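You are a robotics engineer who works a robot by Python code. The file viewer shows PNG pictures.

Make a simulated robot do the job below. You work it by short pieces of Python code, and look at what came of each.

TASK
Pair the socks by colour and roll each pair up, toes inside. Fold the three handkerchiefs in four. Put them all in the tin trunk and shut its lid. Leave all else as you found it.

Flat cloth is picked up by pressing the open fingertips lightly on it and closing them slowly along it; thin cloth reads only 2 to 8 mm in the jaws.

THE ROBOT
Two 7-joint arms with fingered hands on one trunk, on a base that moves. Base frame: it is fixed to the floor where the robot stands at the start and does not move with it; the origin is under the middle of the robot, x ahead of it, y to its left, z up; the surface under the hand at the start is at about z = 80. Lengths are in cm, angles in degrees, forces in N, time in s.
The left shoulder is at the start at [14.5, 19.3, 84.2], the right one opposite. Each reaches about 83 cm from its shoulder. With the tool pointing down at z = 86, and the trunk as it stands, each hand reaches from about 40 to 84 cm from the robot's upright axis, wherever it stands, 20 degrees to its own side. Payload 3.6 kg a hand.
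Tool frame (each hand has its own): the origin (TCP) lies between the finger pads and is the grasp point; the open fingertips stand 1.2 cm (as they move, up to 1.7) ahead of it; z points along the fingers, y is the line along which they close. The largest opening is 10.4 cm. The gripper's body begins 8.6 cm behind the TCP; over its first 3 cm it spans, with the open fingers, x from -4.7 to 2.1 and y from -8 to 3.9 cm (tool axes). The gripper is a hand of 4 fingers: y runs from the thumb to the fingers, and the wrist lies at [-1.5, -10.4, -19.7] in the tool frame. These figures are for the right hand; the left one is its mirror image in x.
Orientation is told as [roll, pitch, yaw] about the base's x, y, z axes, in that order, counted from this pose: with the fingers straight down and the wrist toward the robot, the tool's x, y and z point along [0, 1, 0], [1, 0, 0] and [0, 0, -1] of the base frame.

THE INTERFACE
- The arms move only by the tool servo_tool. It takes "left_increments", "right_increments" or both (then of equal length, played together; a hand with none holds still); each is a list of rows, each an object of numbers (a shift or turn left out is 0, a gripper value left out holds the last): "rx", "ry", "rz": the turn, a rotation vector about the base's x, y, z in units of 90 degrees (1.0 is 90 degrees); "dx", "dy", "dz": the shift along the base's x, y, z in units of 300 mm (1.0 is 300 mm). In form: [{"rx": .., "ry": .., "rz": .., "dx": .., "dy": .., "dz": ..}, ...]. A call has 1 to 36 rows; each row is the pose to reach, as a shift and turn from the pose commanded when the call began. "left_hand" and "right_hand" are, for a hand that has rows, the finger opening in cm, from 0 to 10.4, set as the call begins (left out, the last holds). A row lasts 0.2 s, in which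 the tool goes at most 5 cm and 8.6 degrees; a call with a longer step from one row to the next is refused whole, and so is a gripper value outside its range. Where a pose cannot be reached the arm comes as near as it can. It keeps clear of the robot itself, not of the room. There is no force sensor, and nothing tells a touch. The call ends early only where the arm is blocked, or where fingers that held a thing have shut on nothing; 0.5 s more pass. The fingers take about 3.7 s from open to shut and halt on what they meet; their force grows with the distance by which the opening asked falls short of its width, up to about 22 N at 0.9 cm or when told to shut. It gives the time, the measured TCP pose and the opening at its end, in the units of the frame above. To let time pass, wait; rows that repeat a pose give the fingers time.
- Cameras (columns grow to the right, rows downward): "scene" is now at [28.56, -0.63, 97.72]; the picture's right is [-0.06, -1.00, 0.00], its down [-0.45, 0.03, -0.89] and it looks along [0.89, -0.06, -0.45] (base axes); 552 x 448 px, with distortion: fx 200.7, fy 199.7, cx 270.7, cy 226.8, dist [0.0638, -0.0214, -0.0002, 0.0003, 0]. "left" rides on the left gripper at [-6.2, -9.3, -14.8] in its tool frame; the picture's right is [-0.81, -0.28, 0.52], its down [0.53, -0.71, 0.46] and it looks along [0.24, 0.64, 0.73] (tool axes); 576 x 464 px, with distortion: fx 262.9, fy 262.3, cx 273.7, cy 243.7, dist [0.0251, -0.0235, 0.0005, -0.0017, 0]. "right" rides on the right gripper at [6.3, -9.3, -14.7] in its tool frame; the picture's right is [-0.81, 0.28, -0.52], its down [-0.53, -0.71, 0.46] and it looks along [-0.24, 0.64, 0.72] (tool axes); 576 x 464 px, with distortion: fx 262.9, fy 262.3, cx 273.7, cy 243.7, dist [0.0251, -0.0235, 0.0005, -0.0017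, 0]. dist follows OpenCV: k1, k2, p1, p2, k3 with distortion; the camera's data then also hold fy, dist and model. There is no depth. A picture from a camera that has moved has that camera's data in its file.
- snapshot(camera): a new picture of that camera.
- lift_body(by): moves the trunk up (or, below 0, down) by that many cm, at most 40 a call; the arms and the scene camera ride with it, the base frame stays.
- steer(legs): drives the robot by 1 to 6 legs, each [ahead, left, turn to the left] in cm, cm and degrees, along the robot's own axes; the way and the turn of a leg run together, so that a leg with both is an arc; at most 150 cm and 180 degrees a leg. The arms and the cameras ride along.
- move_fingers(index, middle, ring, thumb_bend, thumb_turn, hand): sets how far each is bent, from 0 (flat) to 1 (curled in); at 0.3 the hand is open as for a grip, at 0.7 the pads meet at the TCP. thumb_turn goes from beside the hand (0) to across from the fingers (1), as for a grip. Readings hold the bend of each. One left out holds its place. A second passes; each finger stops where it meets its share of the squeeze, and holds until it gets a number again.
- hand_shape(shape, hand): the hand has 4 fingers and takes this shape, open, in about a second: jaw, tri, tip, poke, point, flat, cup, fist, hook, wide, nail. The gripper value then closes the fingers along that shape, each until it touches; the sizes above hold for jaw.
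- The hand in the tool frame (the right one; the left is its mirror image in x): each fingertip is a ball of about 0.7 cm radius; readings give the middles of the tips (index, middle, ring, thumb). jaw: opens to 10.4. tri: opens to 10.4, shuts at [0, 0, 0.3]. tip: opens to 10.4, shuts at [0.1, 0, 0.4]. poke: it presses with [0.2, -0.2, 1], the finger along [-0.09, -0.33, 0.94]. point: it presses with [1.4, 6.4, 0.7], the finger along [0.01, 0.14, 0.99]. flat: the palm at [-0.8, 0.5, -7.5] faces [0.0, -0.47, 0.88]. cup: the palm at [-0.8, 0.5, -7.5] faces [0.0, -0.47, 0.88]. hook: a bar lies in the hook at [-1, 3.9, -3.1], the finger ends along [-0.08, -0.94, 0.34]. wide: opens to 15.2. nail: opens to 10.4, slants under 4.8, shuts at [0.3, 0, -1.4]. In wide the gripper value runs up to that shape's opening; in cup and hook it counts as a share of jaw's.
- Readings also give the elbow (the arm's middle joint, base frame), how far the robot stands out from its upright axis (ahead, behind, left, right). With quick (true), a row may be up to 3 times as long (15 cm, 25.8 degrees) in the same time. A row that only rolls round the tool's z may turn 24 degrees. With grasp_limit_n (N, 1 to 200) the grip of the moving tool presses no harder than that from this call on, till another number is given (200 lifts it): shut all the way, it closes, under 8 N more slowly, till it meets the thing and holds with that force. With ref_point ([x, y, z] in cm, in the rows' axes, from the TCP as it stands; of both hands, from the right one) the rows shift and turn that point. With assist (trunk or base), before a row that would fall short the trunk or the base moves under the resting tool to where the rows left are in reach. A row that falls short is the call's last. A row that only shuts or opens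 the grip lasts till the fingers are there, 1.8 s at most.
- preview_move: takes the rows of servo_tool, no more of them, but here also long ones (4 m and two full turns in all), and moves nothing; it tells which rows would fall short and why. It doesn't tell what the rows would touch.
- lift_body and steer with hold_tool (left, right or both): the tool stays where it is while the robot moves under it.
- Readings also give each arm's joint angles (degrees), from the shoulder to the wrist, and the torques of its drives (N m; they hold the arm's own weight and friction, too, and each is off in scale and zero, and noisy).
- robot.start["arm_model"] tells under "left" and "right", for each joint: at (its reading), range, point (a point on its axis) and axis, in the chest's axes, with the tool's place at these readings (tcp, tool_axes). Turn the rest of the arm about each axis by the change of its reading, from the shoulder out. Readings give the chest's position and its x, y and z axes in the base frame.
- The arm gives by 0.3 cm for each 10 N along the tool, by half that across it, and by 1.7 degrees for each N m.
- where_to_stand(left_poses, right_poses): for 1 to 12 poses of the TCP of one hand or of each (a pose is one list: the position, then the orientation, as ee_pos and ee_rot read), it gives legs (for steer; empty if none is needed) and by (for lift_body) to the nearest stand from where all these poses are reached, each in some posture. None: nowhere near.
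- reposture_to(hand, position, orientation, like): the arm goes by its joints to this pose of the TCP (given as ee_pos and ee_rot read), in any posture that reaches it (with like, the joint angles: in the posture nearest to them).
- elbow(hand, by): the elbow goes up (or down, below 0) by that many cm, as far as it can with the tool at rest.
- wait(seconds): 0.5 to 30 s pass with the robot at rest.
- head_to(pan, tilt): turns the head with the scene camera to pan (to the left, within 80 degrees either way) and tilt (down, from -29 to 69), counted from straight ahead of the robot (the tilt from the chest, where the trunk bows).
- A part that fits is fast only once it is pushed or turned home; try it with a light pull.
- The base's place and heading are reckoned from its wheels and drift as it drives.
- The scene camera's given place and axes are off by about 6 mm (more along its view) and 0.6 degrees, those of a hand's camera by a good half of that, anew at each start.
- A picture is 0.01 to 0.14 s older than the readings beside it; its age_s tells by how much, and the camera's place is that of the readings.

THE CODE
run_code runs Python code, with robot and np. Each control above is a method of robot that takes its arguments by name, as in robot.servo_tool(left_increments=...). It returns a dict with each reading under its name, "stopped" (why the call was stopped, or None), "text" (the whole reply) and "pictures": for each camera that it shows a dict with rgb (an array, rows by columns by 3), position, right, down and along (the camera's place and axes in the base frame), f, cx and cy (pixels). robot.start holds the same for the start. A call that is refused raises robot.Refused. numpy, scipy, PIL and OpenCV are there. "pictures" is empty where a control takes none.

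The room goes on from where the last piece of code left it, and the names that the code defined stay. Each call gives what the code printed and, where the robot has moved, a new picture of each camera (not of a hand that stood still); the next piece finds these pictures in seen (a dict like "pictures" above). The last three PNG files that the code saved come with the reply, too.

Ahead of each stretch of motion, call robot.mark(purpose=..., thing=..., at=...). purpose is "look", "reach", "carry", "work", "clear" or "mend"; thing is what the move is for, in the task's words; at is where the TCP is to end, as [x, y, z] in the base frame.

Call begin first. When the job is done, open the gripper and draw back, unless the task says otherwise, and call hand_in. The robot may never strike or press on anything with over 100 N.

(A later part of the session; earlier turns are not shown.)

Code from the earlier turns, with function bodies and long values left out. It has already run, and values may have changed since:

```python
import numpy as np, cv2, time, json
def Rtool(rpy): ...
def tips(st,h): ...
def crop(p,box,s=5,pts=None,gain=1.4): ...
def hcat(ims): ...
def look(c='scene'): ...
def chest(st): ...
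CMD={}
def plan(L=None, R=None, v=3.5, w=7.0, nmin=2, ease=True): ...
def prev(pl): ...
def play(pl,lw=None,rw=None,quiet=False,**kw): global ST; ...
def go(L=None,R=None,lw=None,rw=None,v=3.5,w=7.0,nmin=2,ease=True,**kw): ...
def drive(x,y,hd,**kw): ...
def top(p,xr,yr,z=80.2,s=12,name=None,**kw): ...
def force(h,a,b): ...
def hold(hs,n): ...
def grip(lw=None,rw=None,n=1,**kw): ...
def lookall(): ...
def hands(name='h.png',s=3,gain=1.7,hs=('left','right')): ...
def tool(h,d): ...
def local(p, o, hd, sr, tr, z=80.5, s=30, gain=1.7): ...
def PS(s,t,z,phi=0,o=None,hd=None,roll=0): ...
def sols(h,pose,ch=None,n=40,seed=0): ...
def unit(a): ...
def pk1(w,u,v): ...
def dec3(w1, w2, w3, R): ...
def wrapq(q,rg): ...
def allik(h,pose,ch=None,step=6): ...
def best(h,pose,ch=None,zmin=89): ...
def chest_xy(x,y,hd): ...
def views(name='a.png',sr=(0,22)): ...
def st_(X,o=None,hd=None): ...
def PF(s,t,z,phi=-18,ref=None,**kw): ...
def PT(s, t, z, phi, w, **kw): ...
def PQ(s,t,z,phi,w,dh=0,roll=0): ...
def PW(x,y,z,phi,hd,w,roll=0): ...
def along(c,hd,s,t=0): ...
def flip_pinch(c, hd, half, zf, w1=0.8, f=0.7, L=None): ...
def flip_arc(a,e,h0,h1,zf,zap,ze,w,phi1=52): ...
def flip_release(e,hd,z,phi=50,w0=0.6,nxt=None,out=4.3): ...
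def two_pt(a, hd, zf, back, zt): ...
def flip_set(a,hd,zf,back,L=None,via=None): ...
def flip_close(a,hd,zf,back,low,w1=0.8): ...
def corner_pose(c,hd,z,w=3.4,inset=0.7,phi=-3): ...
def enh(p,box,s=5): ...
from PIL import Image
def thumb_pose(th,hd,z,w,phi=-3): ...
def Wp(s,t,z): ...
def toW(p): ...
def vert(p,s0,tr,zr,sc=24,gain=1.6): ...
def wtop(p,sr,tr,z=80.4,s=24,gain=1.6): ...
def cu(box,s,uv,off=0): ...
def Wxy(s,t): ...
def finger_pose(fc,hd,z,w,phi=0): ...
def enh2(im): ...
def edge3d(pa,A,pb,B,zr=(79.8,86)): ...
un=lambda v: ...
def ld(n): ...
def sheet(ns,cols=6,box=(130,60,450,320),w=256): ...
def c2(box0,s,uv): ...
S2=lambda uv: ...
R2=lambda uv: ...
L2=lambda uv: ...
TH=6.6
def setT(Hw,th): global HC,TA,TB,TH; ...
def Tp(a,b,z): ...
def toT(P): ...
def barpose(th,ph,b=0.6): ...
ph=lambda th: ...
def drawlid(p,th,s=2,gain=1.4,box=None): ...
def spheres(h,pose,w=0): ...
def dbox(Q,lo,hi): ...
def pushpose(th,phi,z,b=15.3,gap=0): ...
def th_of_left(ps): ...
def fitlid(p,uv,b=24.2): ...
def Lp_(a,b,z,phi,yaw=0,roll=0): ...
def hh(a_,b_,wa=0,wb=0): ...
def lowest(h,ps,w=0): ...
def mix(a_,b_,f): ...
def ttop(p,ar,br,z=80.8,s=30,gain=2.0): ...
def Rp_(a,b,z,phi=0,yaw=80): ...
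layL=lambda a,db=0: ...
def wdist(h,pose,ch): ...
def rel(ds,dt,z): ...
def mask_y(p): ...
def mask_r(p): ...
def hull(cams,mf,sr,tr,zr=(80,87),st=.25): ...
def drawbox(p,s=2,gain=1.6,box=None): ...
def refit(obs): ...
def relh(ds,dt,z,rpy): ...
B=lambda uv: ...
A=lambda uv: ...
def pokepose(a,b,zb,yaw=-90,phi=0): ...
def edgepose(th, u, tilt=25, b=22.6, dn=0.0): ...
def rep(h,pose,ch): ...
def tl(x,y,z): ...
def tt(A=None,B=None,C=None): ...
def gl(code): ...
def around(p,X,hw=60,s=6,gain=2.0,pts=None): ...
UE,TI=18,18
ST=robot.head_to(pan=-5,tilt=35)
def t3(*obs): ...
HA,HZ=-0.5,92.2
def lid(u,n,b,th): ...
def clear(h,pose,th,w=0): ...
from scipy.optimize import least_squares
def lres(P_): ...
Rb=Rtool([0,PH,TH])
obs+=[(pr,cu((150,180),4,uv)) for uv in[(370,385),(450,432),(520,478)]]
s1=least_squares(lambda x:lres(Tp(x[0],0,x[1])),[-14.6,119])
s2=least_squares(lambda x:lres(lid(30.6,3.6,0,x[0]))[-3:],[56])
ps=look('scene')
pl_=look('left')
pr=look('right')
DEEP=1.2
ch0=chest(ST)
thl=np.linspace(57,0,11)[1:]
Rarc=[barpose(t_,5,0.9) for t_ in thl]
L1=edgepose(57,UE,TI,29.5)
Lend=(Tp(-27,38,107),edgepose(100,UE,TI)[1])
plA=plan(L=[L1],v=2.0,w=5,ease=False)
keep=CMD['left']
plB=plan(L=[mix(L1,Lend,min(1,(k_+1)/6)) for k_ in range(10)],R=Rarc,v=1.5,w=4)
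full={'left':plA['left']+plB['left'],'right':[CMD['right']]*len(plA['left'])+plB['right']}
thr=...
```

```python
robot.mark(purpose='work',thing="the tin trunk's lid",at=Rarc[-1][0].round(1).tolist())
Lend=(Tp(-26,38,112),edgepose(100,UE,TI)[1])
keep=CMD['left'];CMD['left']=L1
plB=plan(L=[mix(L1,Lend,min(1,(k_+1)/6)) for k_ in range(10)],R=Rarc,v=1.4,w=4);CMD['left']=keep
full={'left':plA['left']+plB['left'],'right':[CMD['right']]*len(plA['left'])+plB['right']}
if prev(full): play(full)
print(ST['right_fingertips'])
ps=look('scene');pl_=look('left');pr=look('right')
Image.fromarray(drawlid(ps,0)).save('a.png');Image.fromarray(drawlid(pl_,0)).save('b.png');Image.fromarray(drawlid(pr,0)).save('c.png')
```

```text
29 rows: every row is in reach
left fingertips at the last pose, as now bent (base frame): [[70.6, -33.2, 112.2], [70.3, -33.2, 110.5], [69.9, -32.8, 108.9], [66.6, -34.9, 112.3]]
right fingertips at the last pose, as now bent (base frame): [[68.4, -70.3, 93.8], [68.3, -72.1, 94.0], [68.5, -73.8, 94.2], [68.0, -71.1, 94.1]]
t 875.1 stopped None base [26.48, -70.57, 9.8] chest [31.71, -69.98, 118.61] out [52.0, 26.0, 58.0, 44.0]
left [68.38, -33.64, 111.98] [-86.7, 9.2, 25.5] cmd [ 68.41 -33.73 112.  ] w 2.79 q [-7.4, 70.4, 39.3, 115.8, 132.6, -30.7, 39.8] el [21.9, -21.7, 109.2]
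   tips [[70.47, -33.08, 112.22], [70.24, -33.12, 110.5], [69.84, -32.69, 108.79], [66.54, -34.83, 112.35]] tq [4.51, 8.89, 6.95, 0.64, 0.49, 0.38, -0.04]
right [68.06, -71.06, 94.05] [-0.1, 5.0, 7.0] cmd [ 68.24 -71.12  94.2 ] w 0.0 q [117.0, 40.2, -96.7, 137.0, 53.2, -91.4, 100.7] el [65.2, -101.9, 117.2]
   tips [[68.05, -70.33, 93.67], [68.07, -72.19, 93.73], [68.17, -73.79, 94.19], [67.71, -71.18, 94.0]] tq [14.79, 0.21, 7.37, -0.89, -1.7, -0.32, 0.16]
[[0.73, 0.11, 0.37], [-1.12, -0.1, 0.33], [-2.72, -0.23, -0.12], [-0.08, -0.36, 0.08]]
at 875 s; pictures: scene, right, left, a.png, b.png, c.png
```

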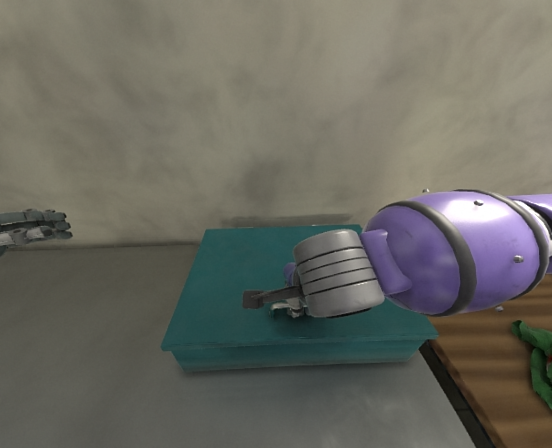

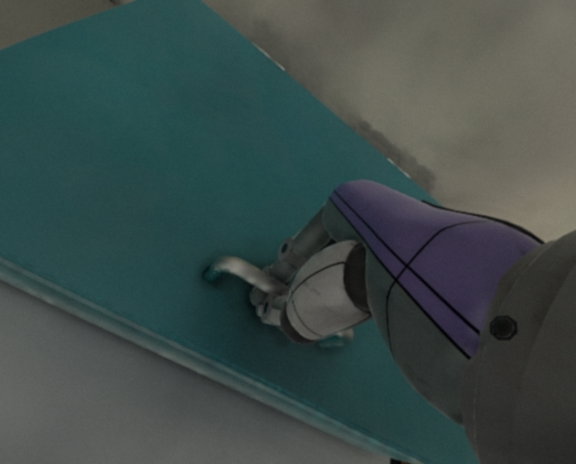

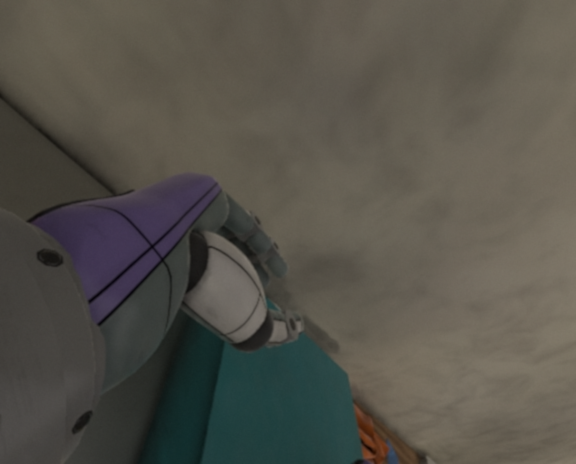

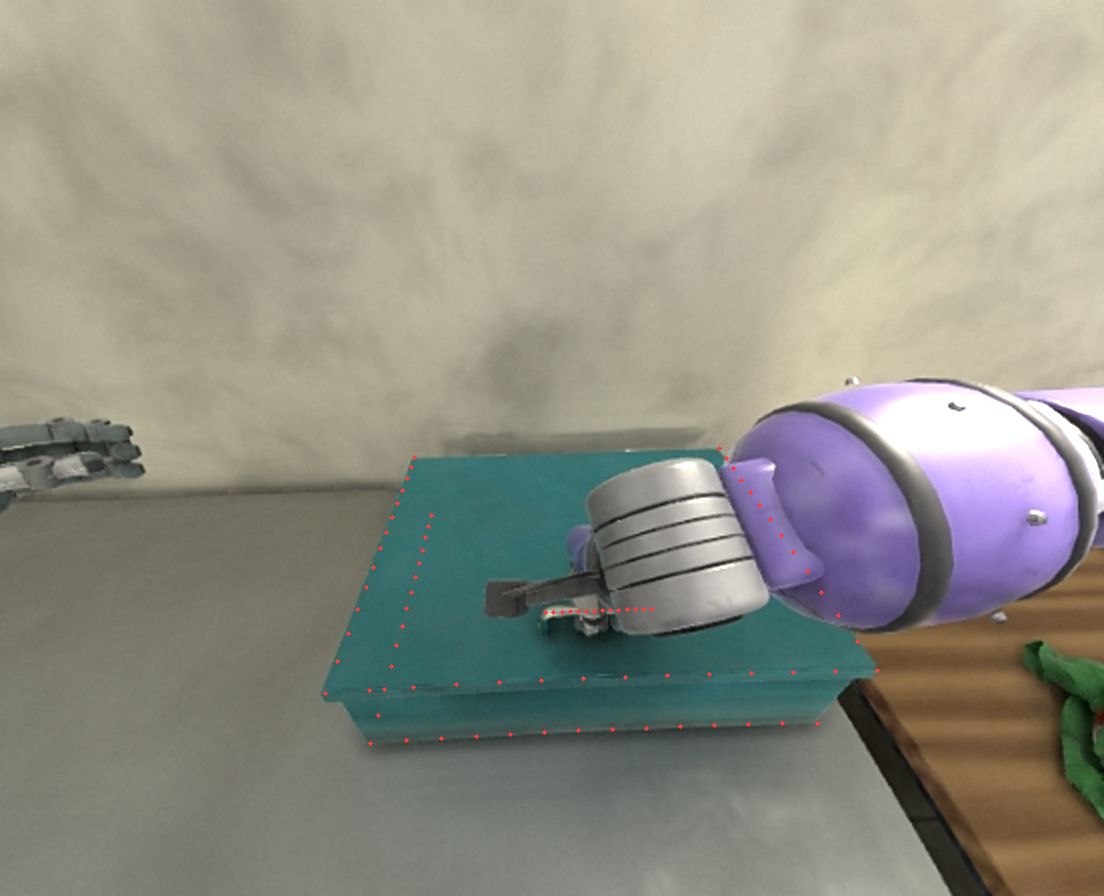

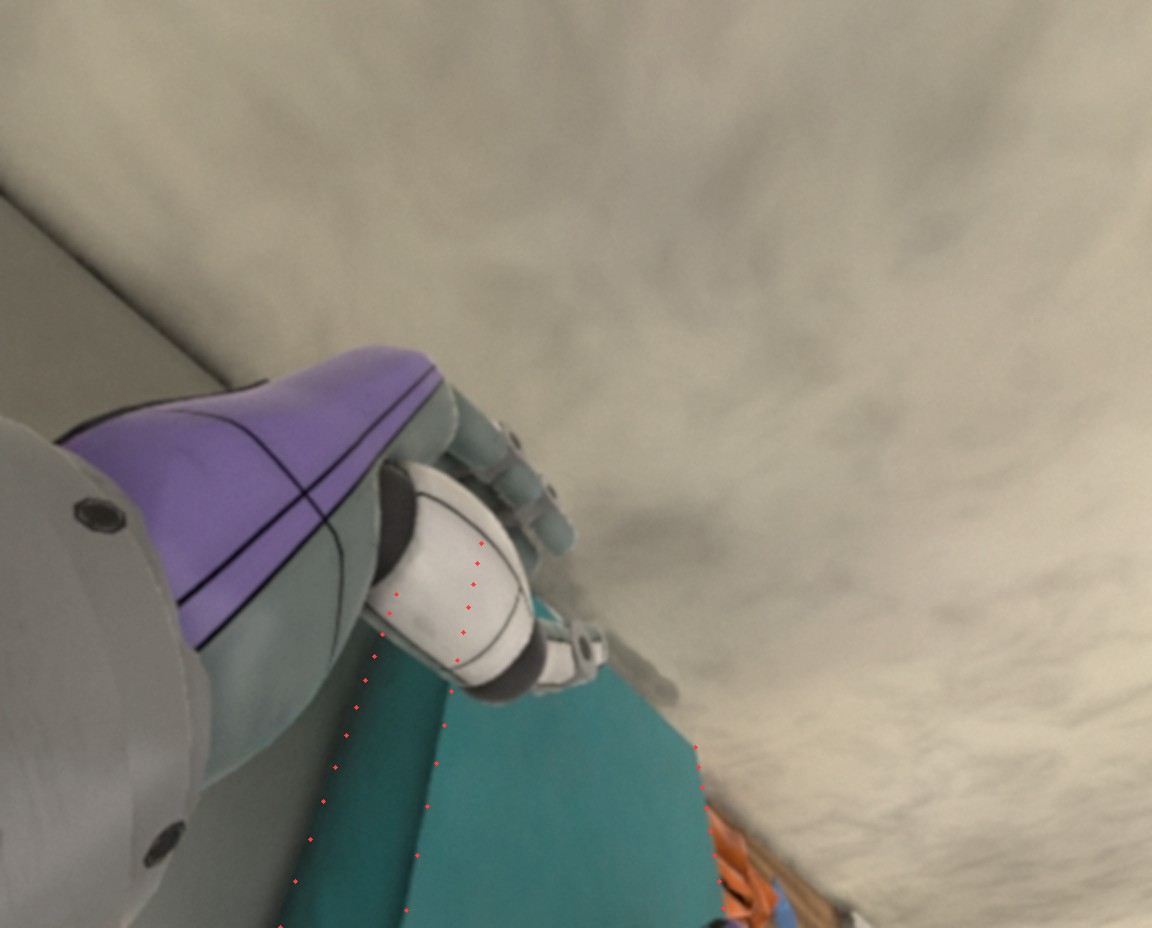

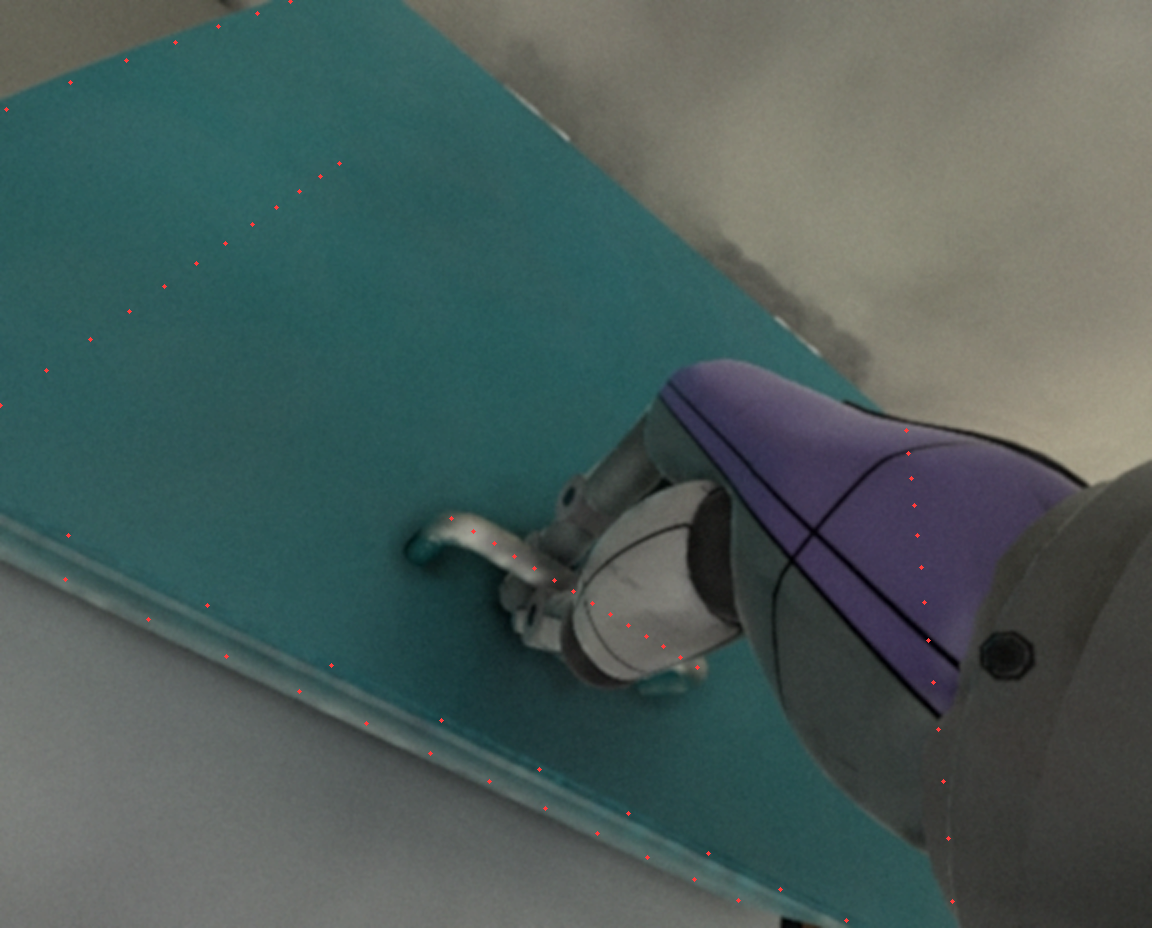

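```python
Rend=(Tp(-37,-24,110),Rtool([0,5,TH+5]))
robot.mark(purpose='clear',thing="the tin trunk's lid",at=Rend[0].round(1).tolist())
P_,R_=CMD['right']
pl=plan(R=[(P_+np.array([0,0,4.5]),R_),(Tp(-31.5,-5,104),R_),Rend],v=2.5,w=5)
if prev(pl):
    grip(rw=3.6,n=1)
    print(ST['right_fingertips'],ST['right_width'])
    if ST['right_width']>3:
        play(pl,lw=None,rw=8)
ps=look('scene');pl_=look('left');pr=look('right')
Image.fromarray(drawlid(ps,0)).save('a.png');Image.fromarray(crop(ps,(150,300,460,390),4,gain=1.8)).save('b.png');Image.fromarray(crop(pr,(0,0,576,464),2,gain=1.8)).save('c.png')
```

```text
16 rows: every row is in reach
right fingertips at the last pose, as now bent (base frame): [[65.1, -95.8, 109.6], [65.1, -97.6, 109.8], [65.2, -99.2, 110.1], [64.8, -96.7, 109.9]]
t 876.8 stopped None base [26.48, -70.57, 9.8] chest [31.76, -69.96, 118.61] out [52.0, 26.0, 58.0, 44.0]
right [68.31, -71.02, 94.22] [-0.1, 5.0, 6.9] cmd [ 68.24 -71.12  94.2 ] w 3.49 q [117.2, 40.2, -96.5, 136.6, 53.5, -91.4, 100.4] el [65.2, -101.9, 117.3]
   tips [[70.59, -70.1, 93.63], [70.9, -71.88, 93.58], [71.12, -73.37, 94.07], [65.74, -71.28, 94.15]] tq [12.59, -0.93, 5.71, 0.5, -0.47, -0.1, 0.04]
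[[0.64, 2.42, 0.38], [-1.16, 2.51, 0.42], [-2.67, 2.51, -0.06], [0.05, -2.57, 0.3]] 3.49
t 880.4 stopped None base [26.48, -70.57, 9.8] chest [31.82, -69.95, 118.34] out [52.0, 26.0, 58.0, 57.0]
right [65.01, -96.53, 110.04] [0.2, 4.9, 11.7] cmd [ 65.02 -96.6  110.  ] w 8.04 q [139.0, 98.4, -75.9, 139.5, 94.5, -90.4, 40.0] el [40.4, -119.8, 117.4]
   tips [[69.5, -94.97, 109.2], [69.84, -96.65, 109.11], [70.16, -98.19, 109.65], [60.37, -97.5, 110.15]] tq [3.89, -5.24, 4.58, -2.07, -0.3, 0.37, 0.06]
at 880 s; pictures: scene, right, a.png, b.png, c.png
```

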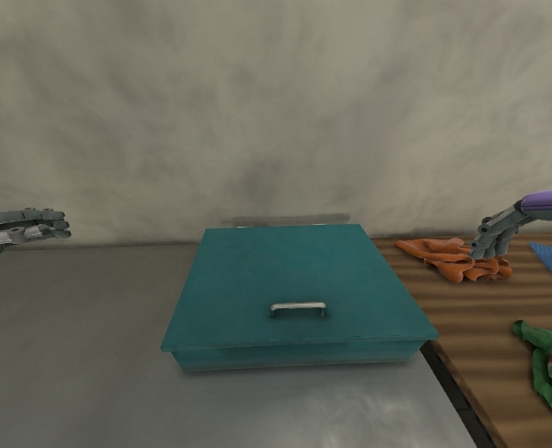

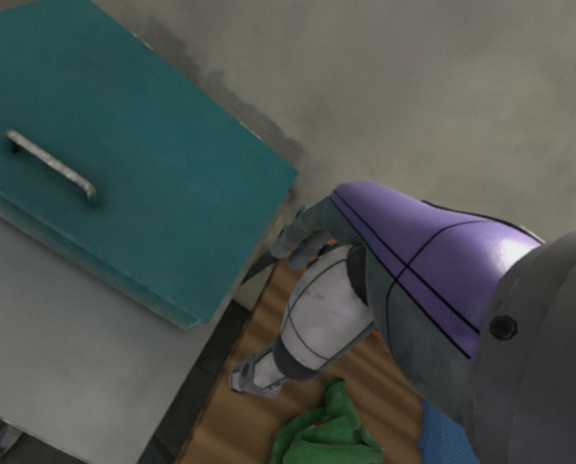

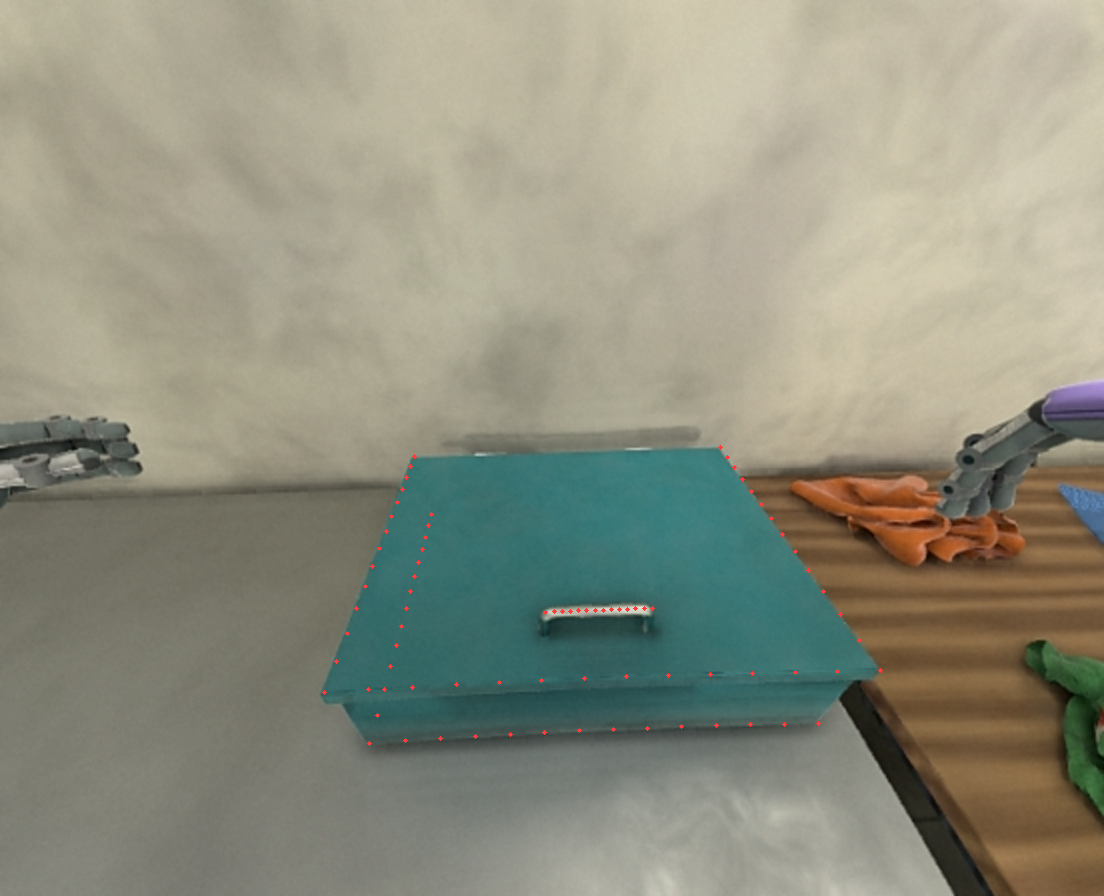

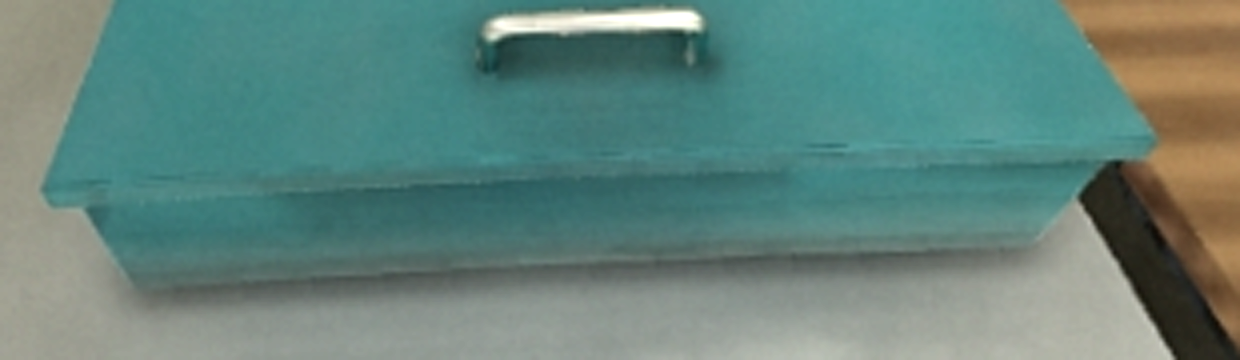

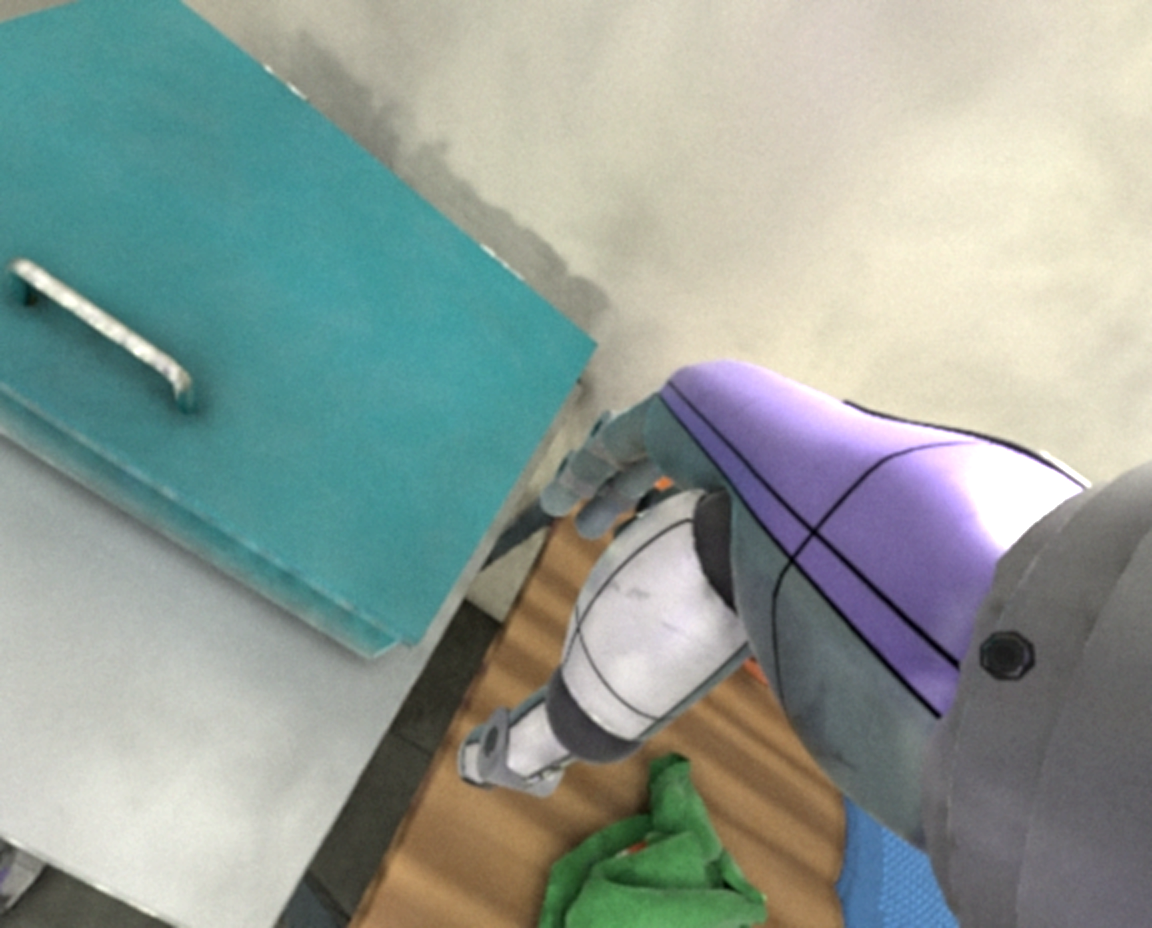

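```python
A_=t3((ps,(877,670)),(pr,(421,638)));B_=t3((ps,(720,448)),(pr,(597,345)))
print('lid slope deg',np.degrees(np.arctan2(A_[2]-B_[2],np.linalg.norm((A_-B_)[:2]))).round(2))
p0_=robot.start['pictures']['scene']
Image.fromarray(crop(p0_,(0,0,552,448),2,gain=1.5)).save('a.png')
```

```text
[-34.82 -24.29  91.97] [0.18 0.18]
[ -1.26 -23.97  92.64] [0. 0.]
lid slope deg -1.15
at 880 s; pictures: a.png
```

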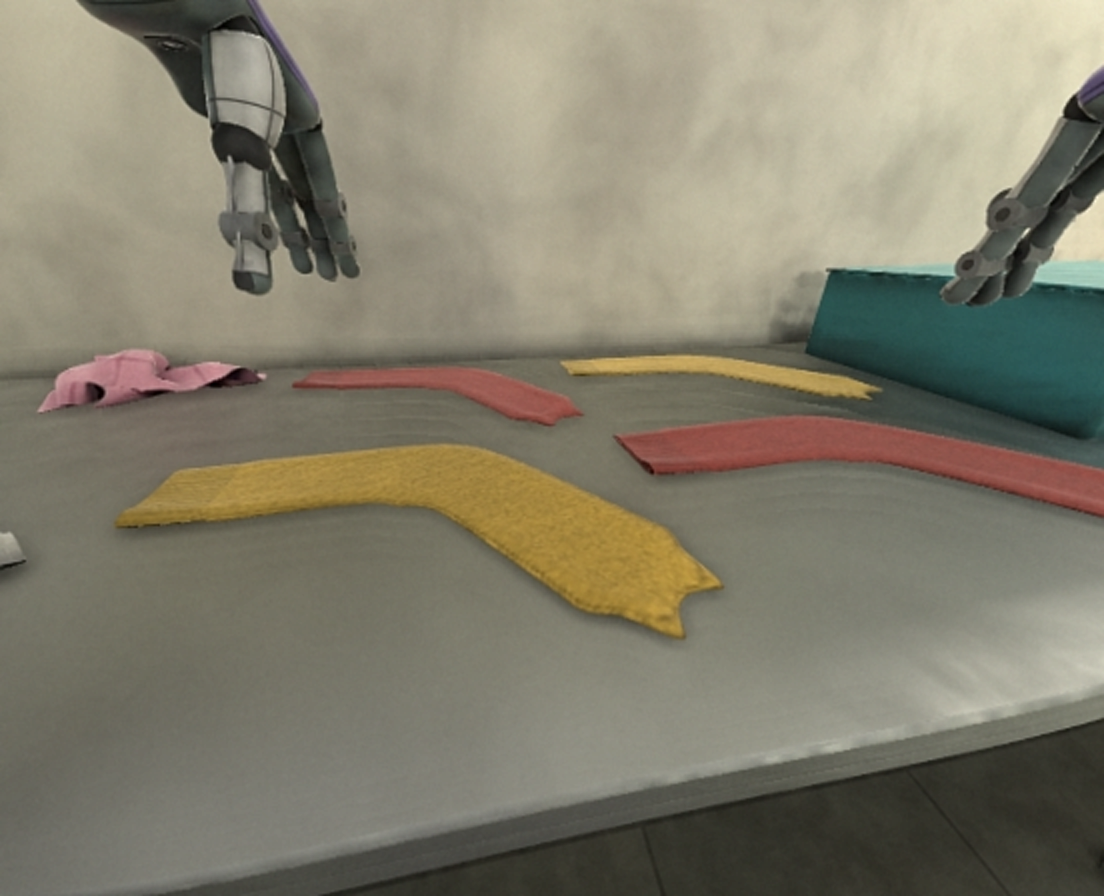

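Request:
hand_in()

```text
Handed in.
```

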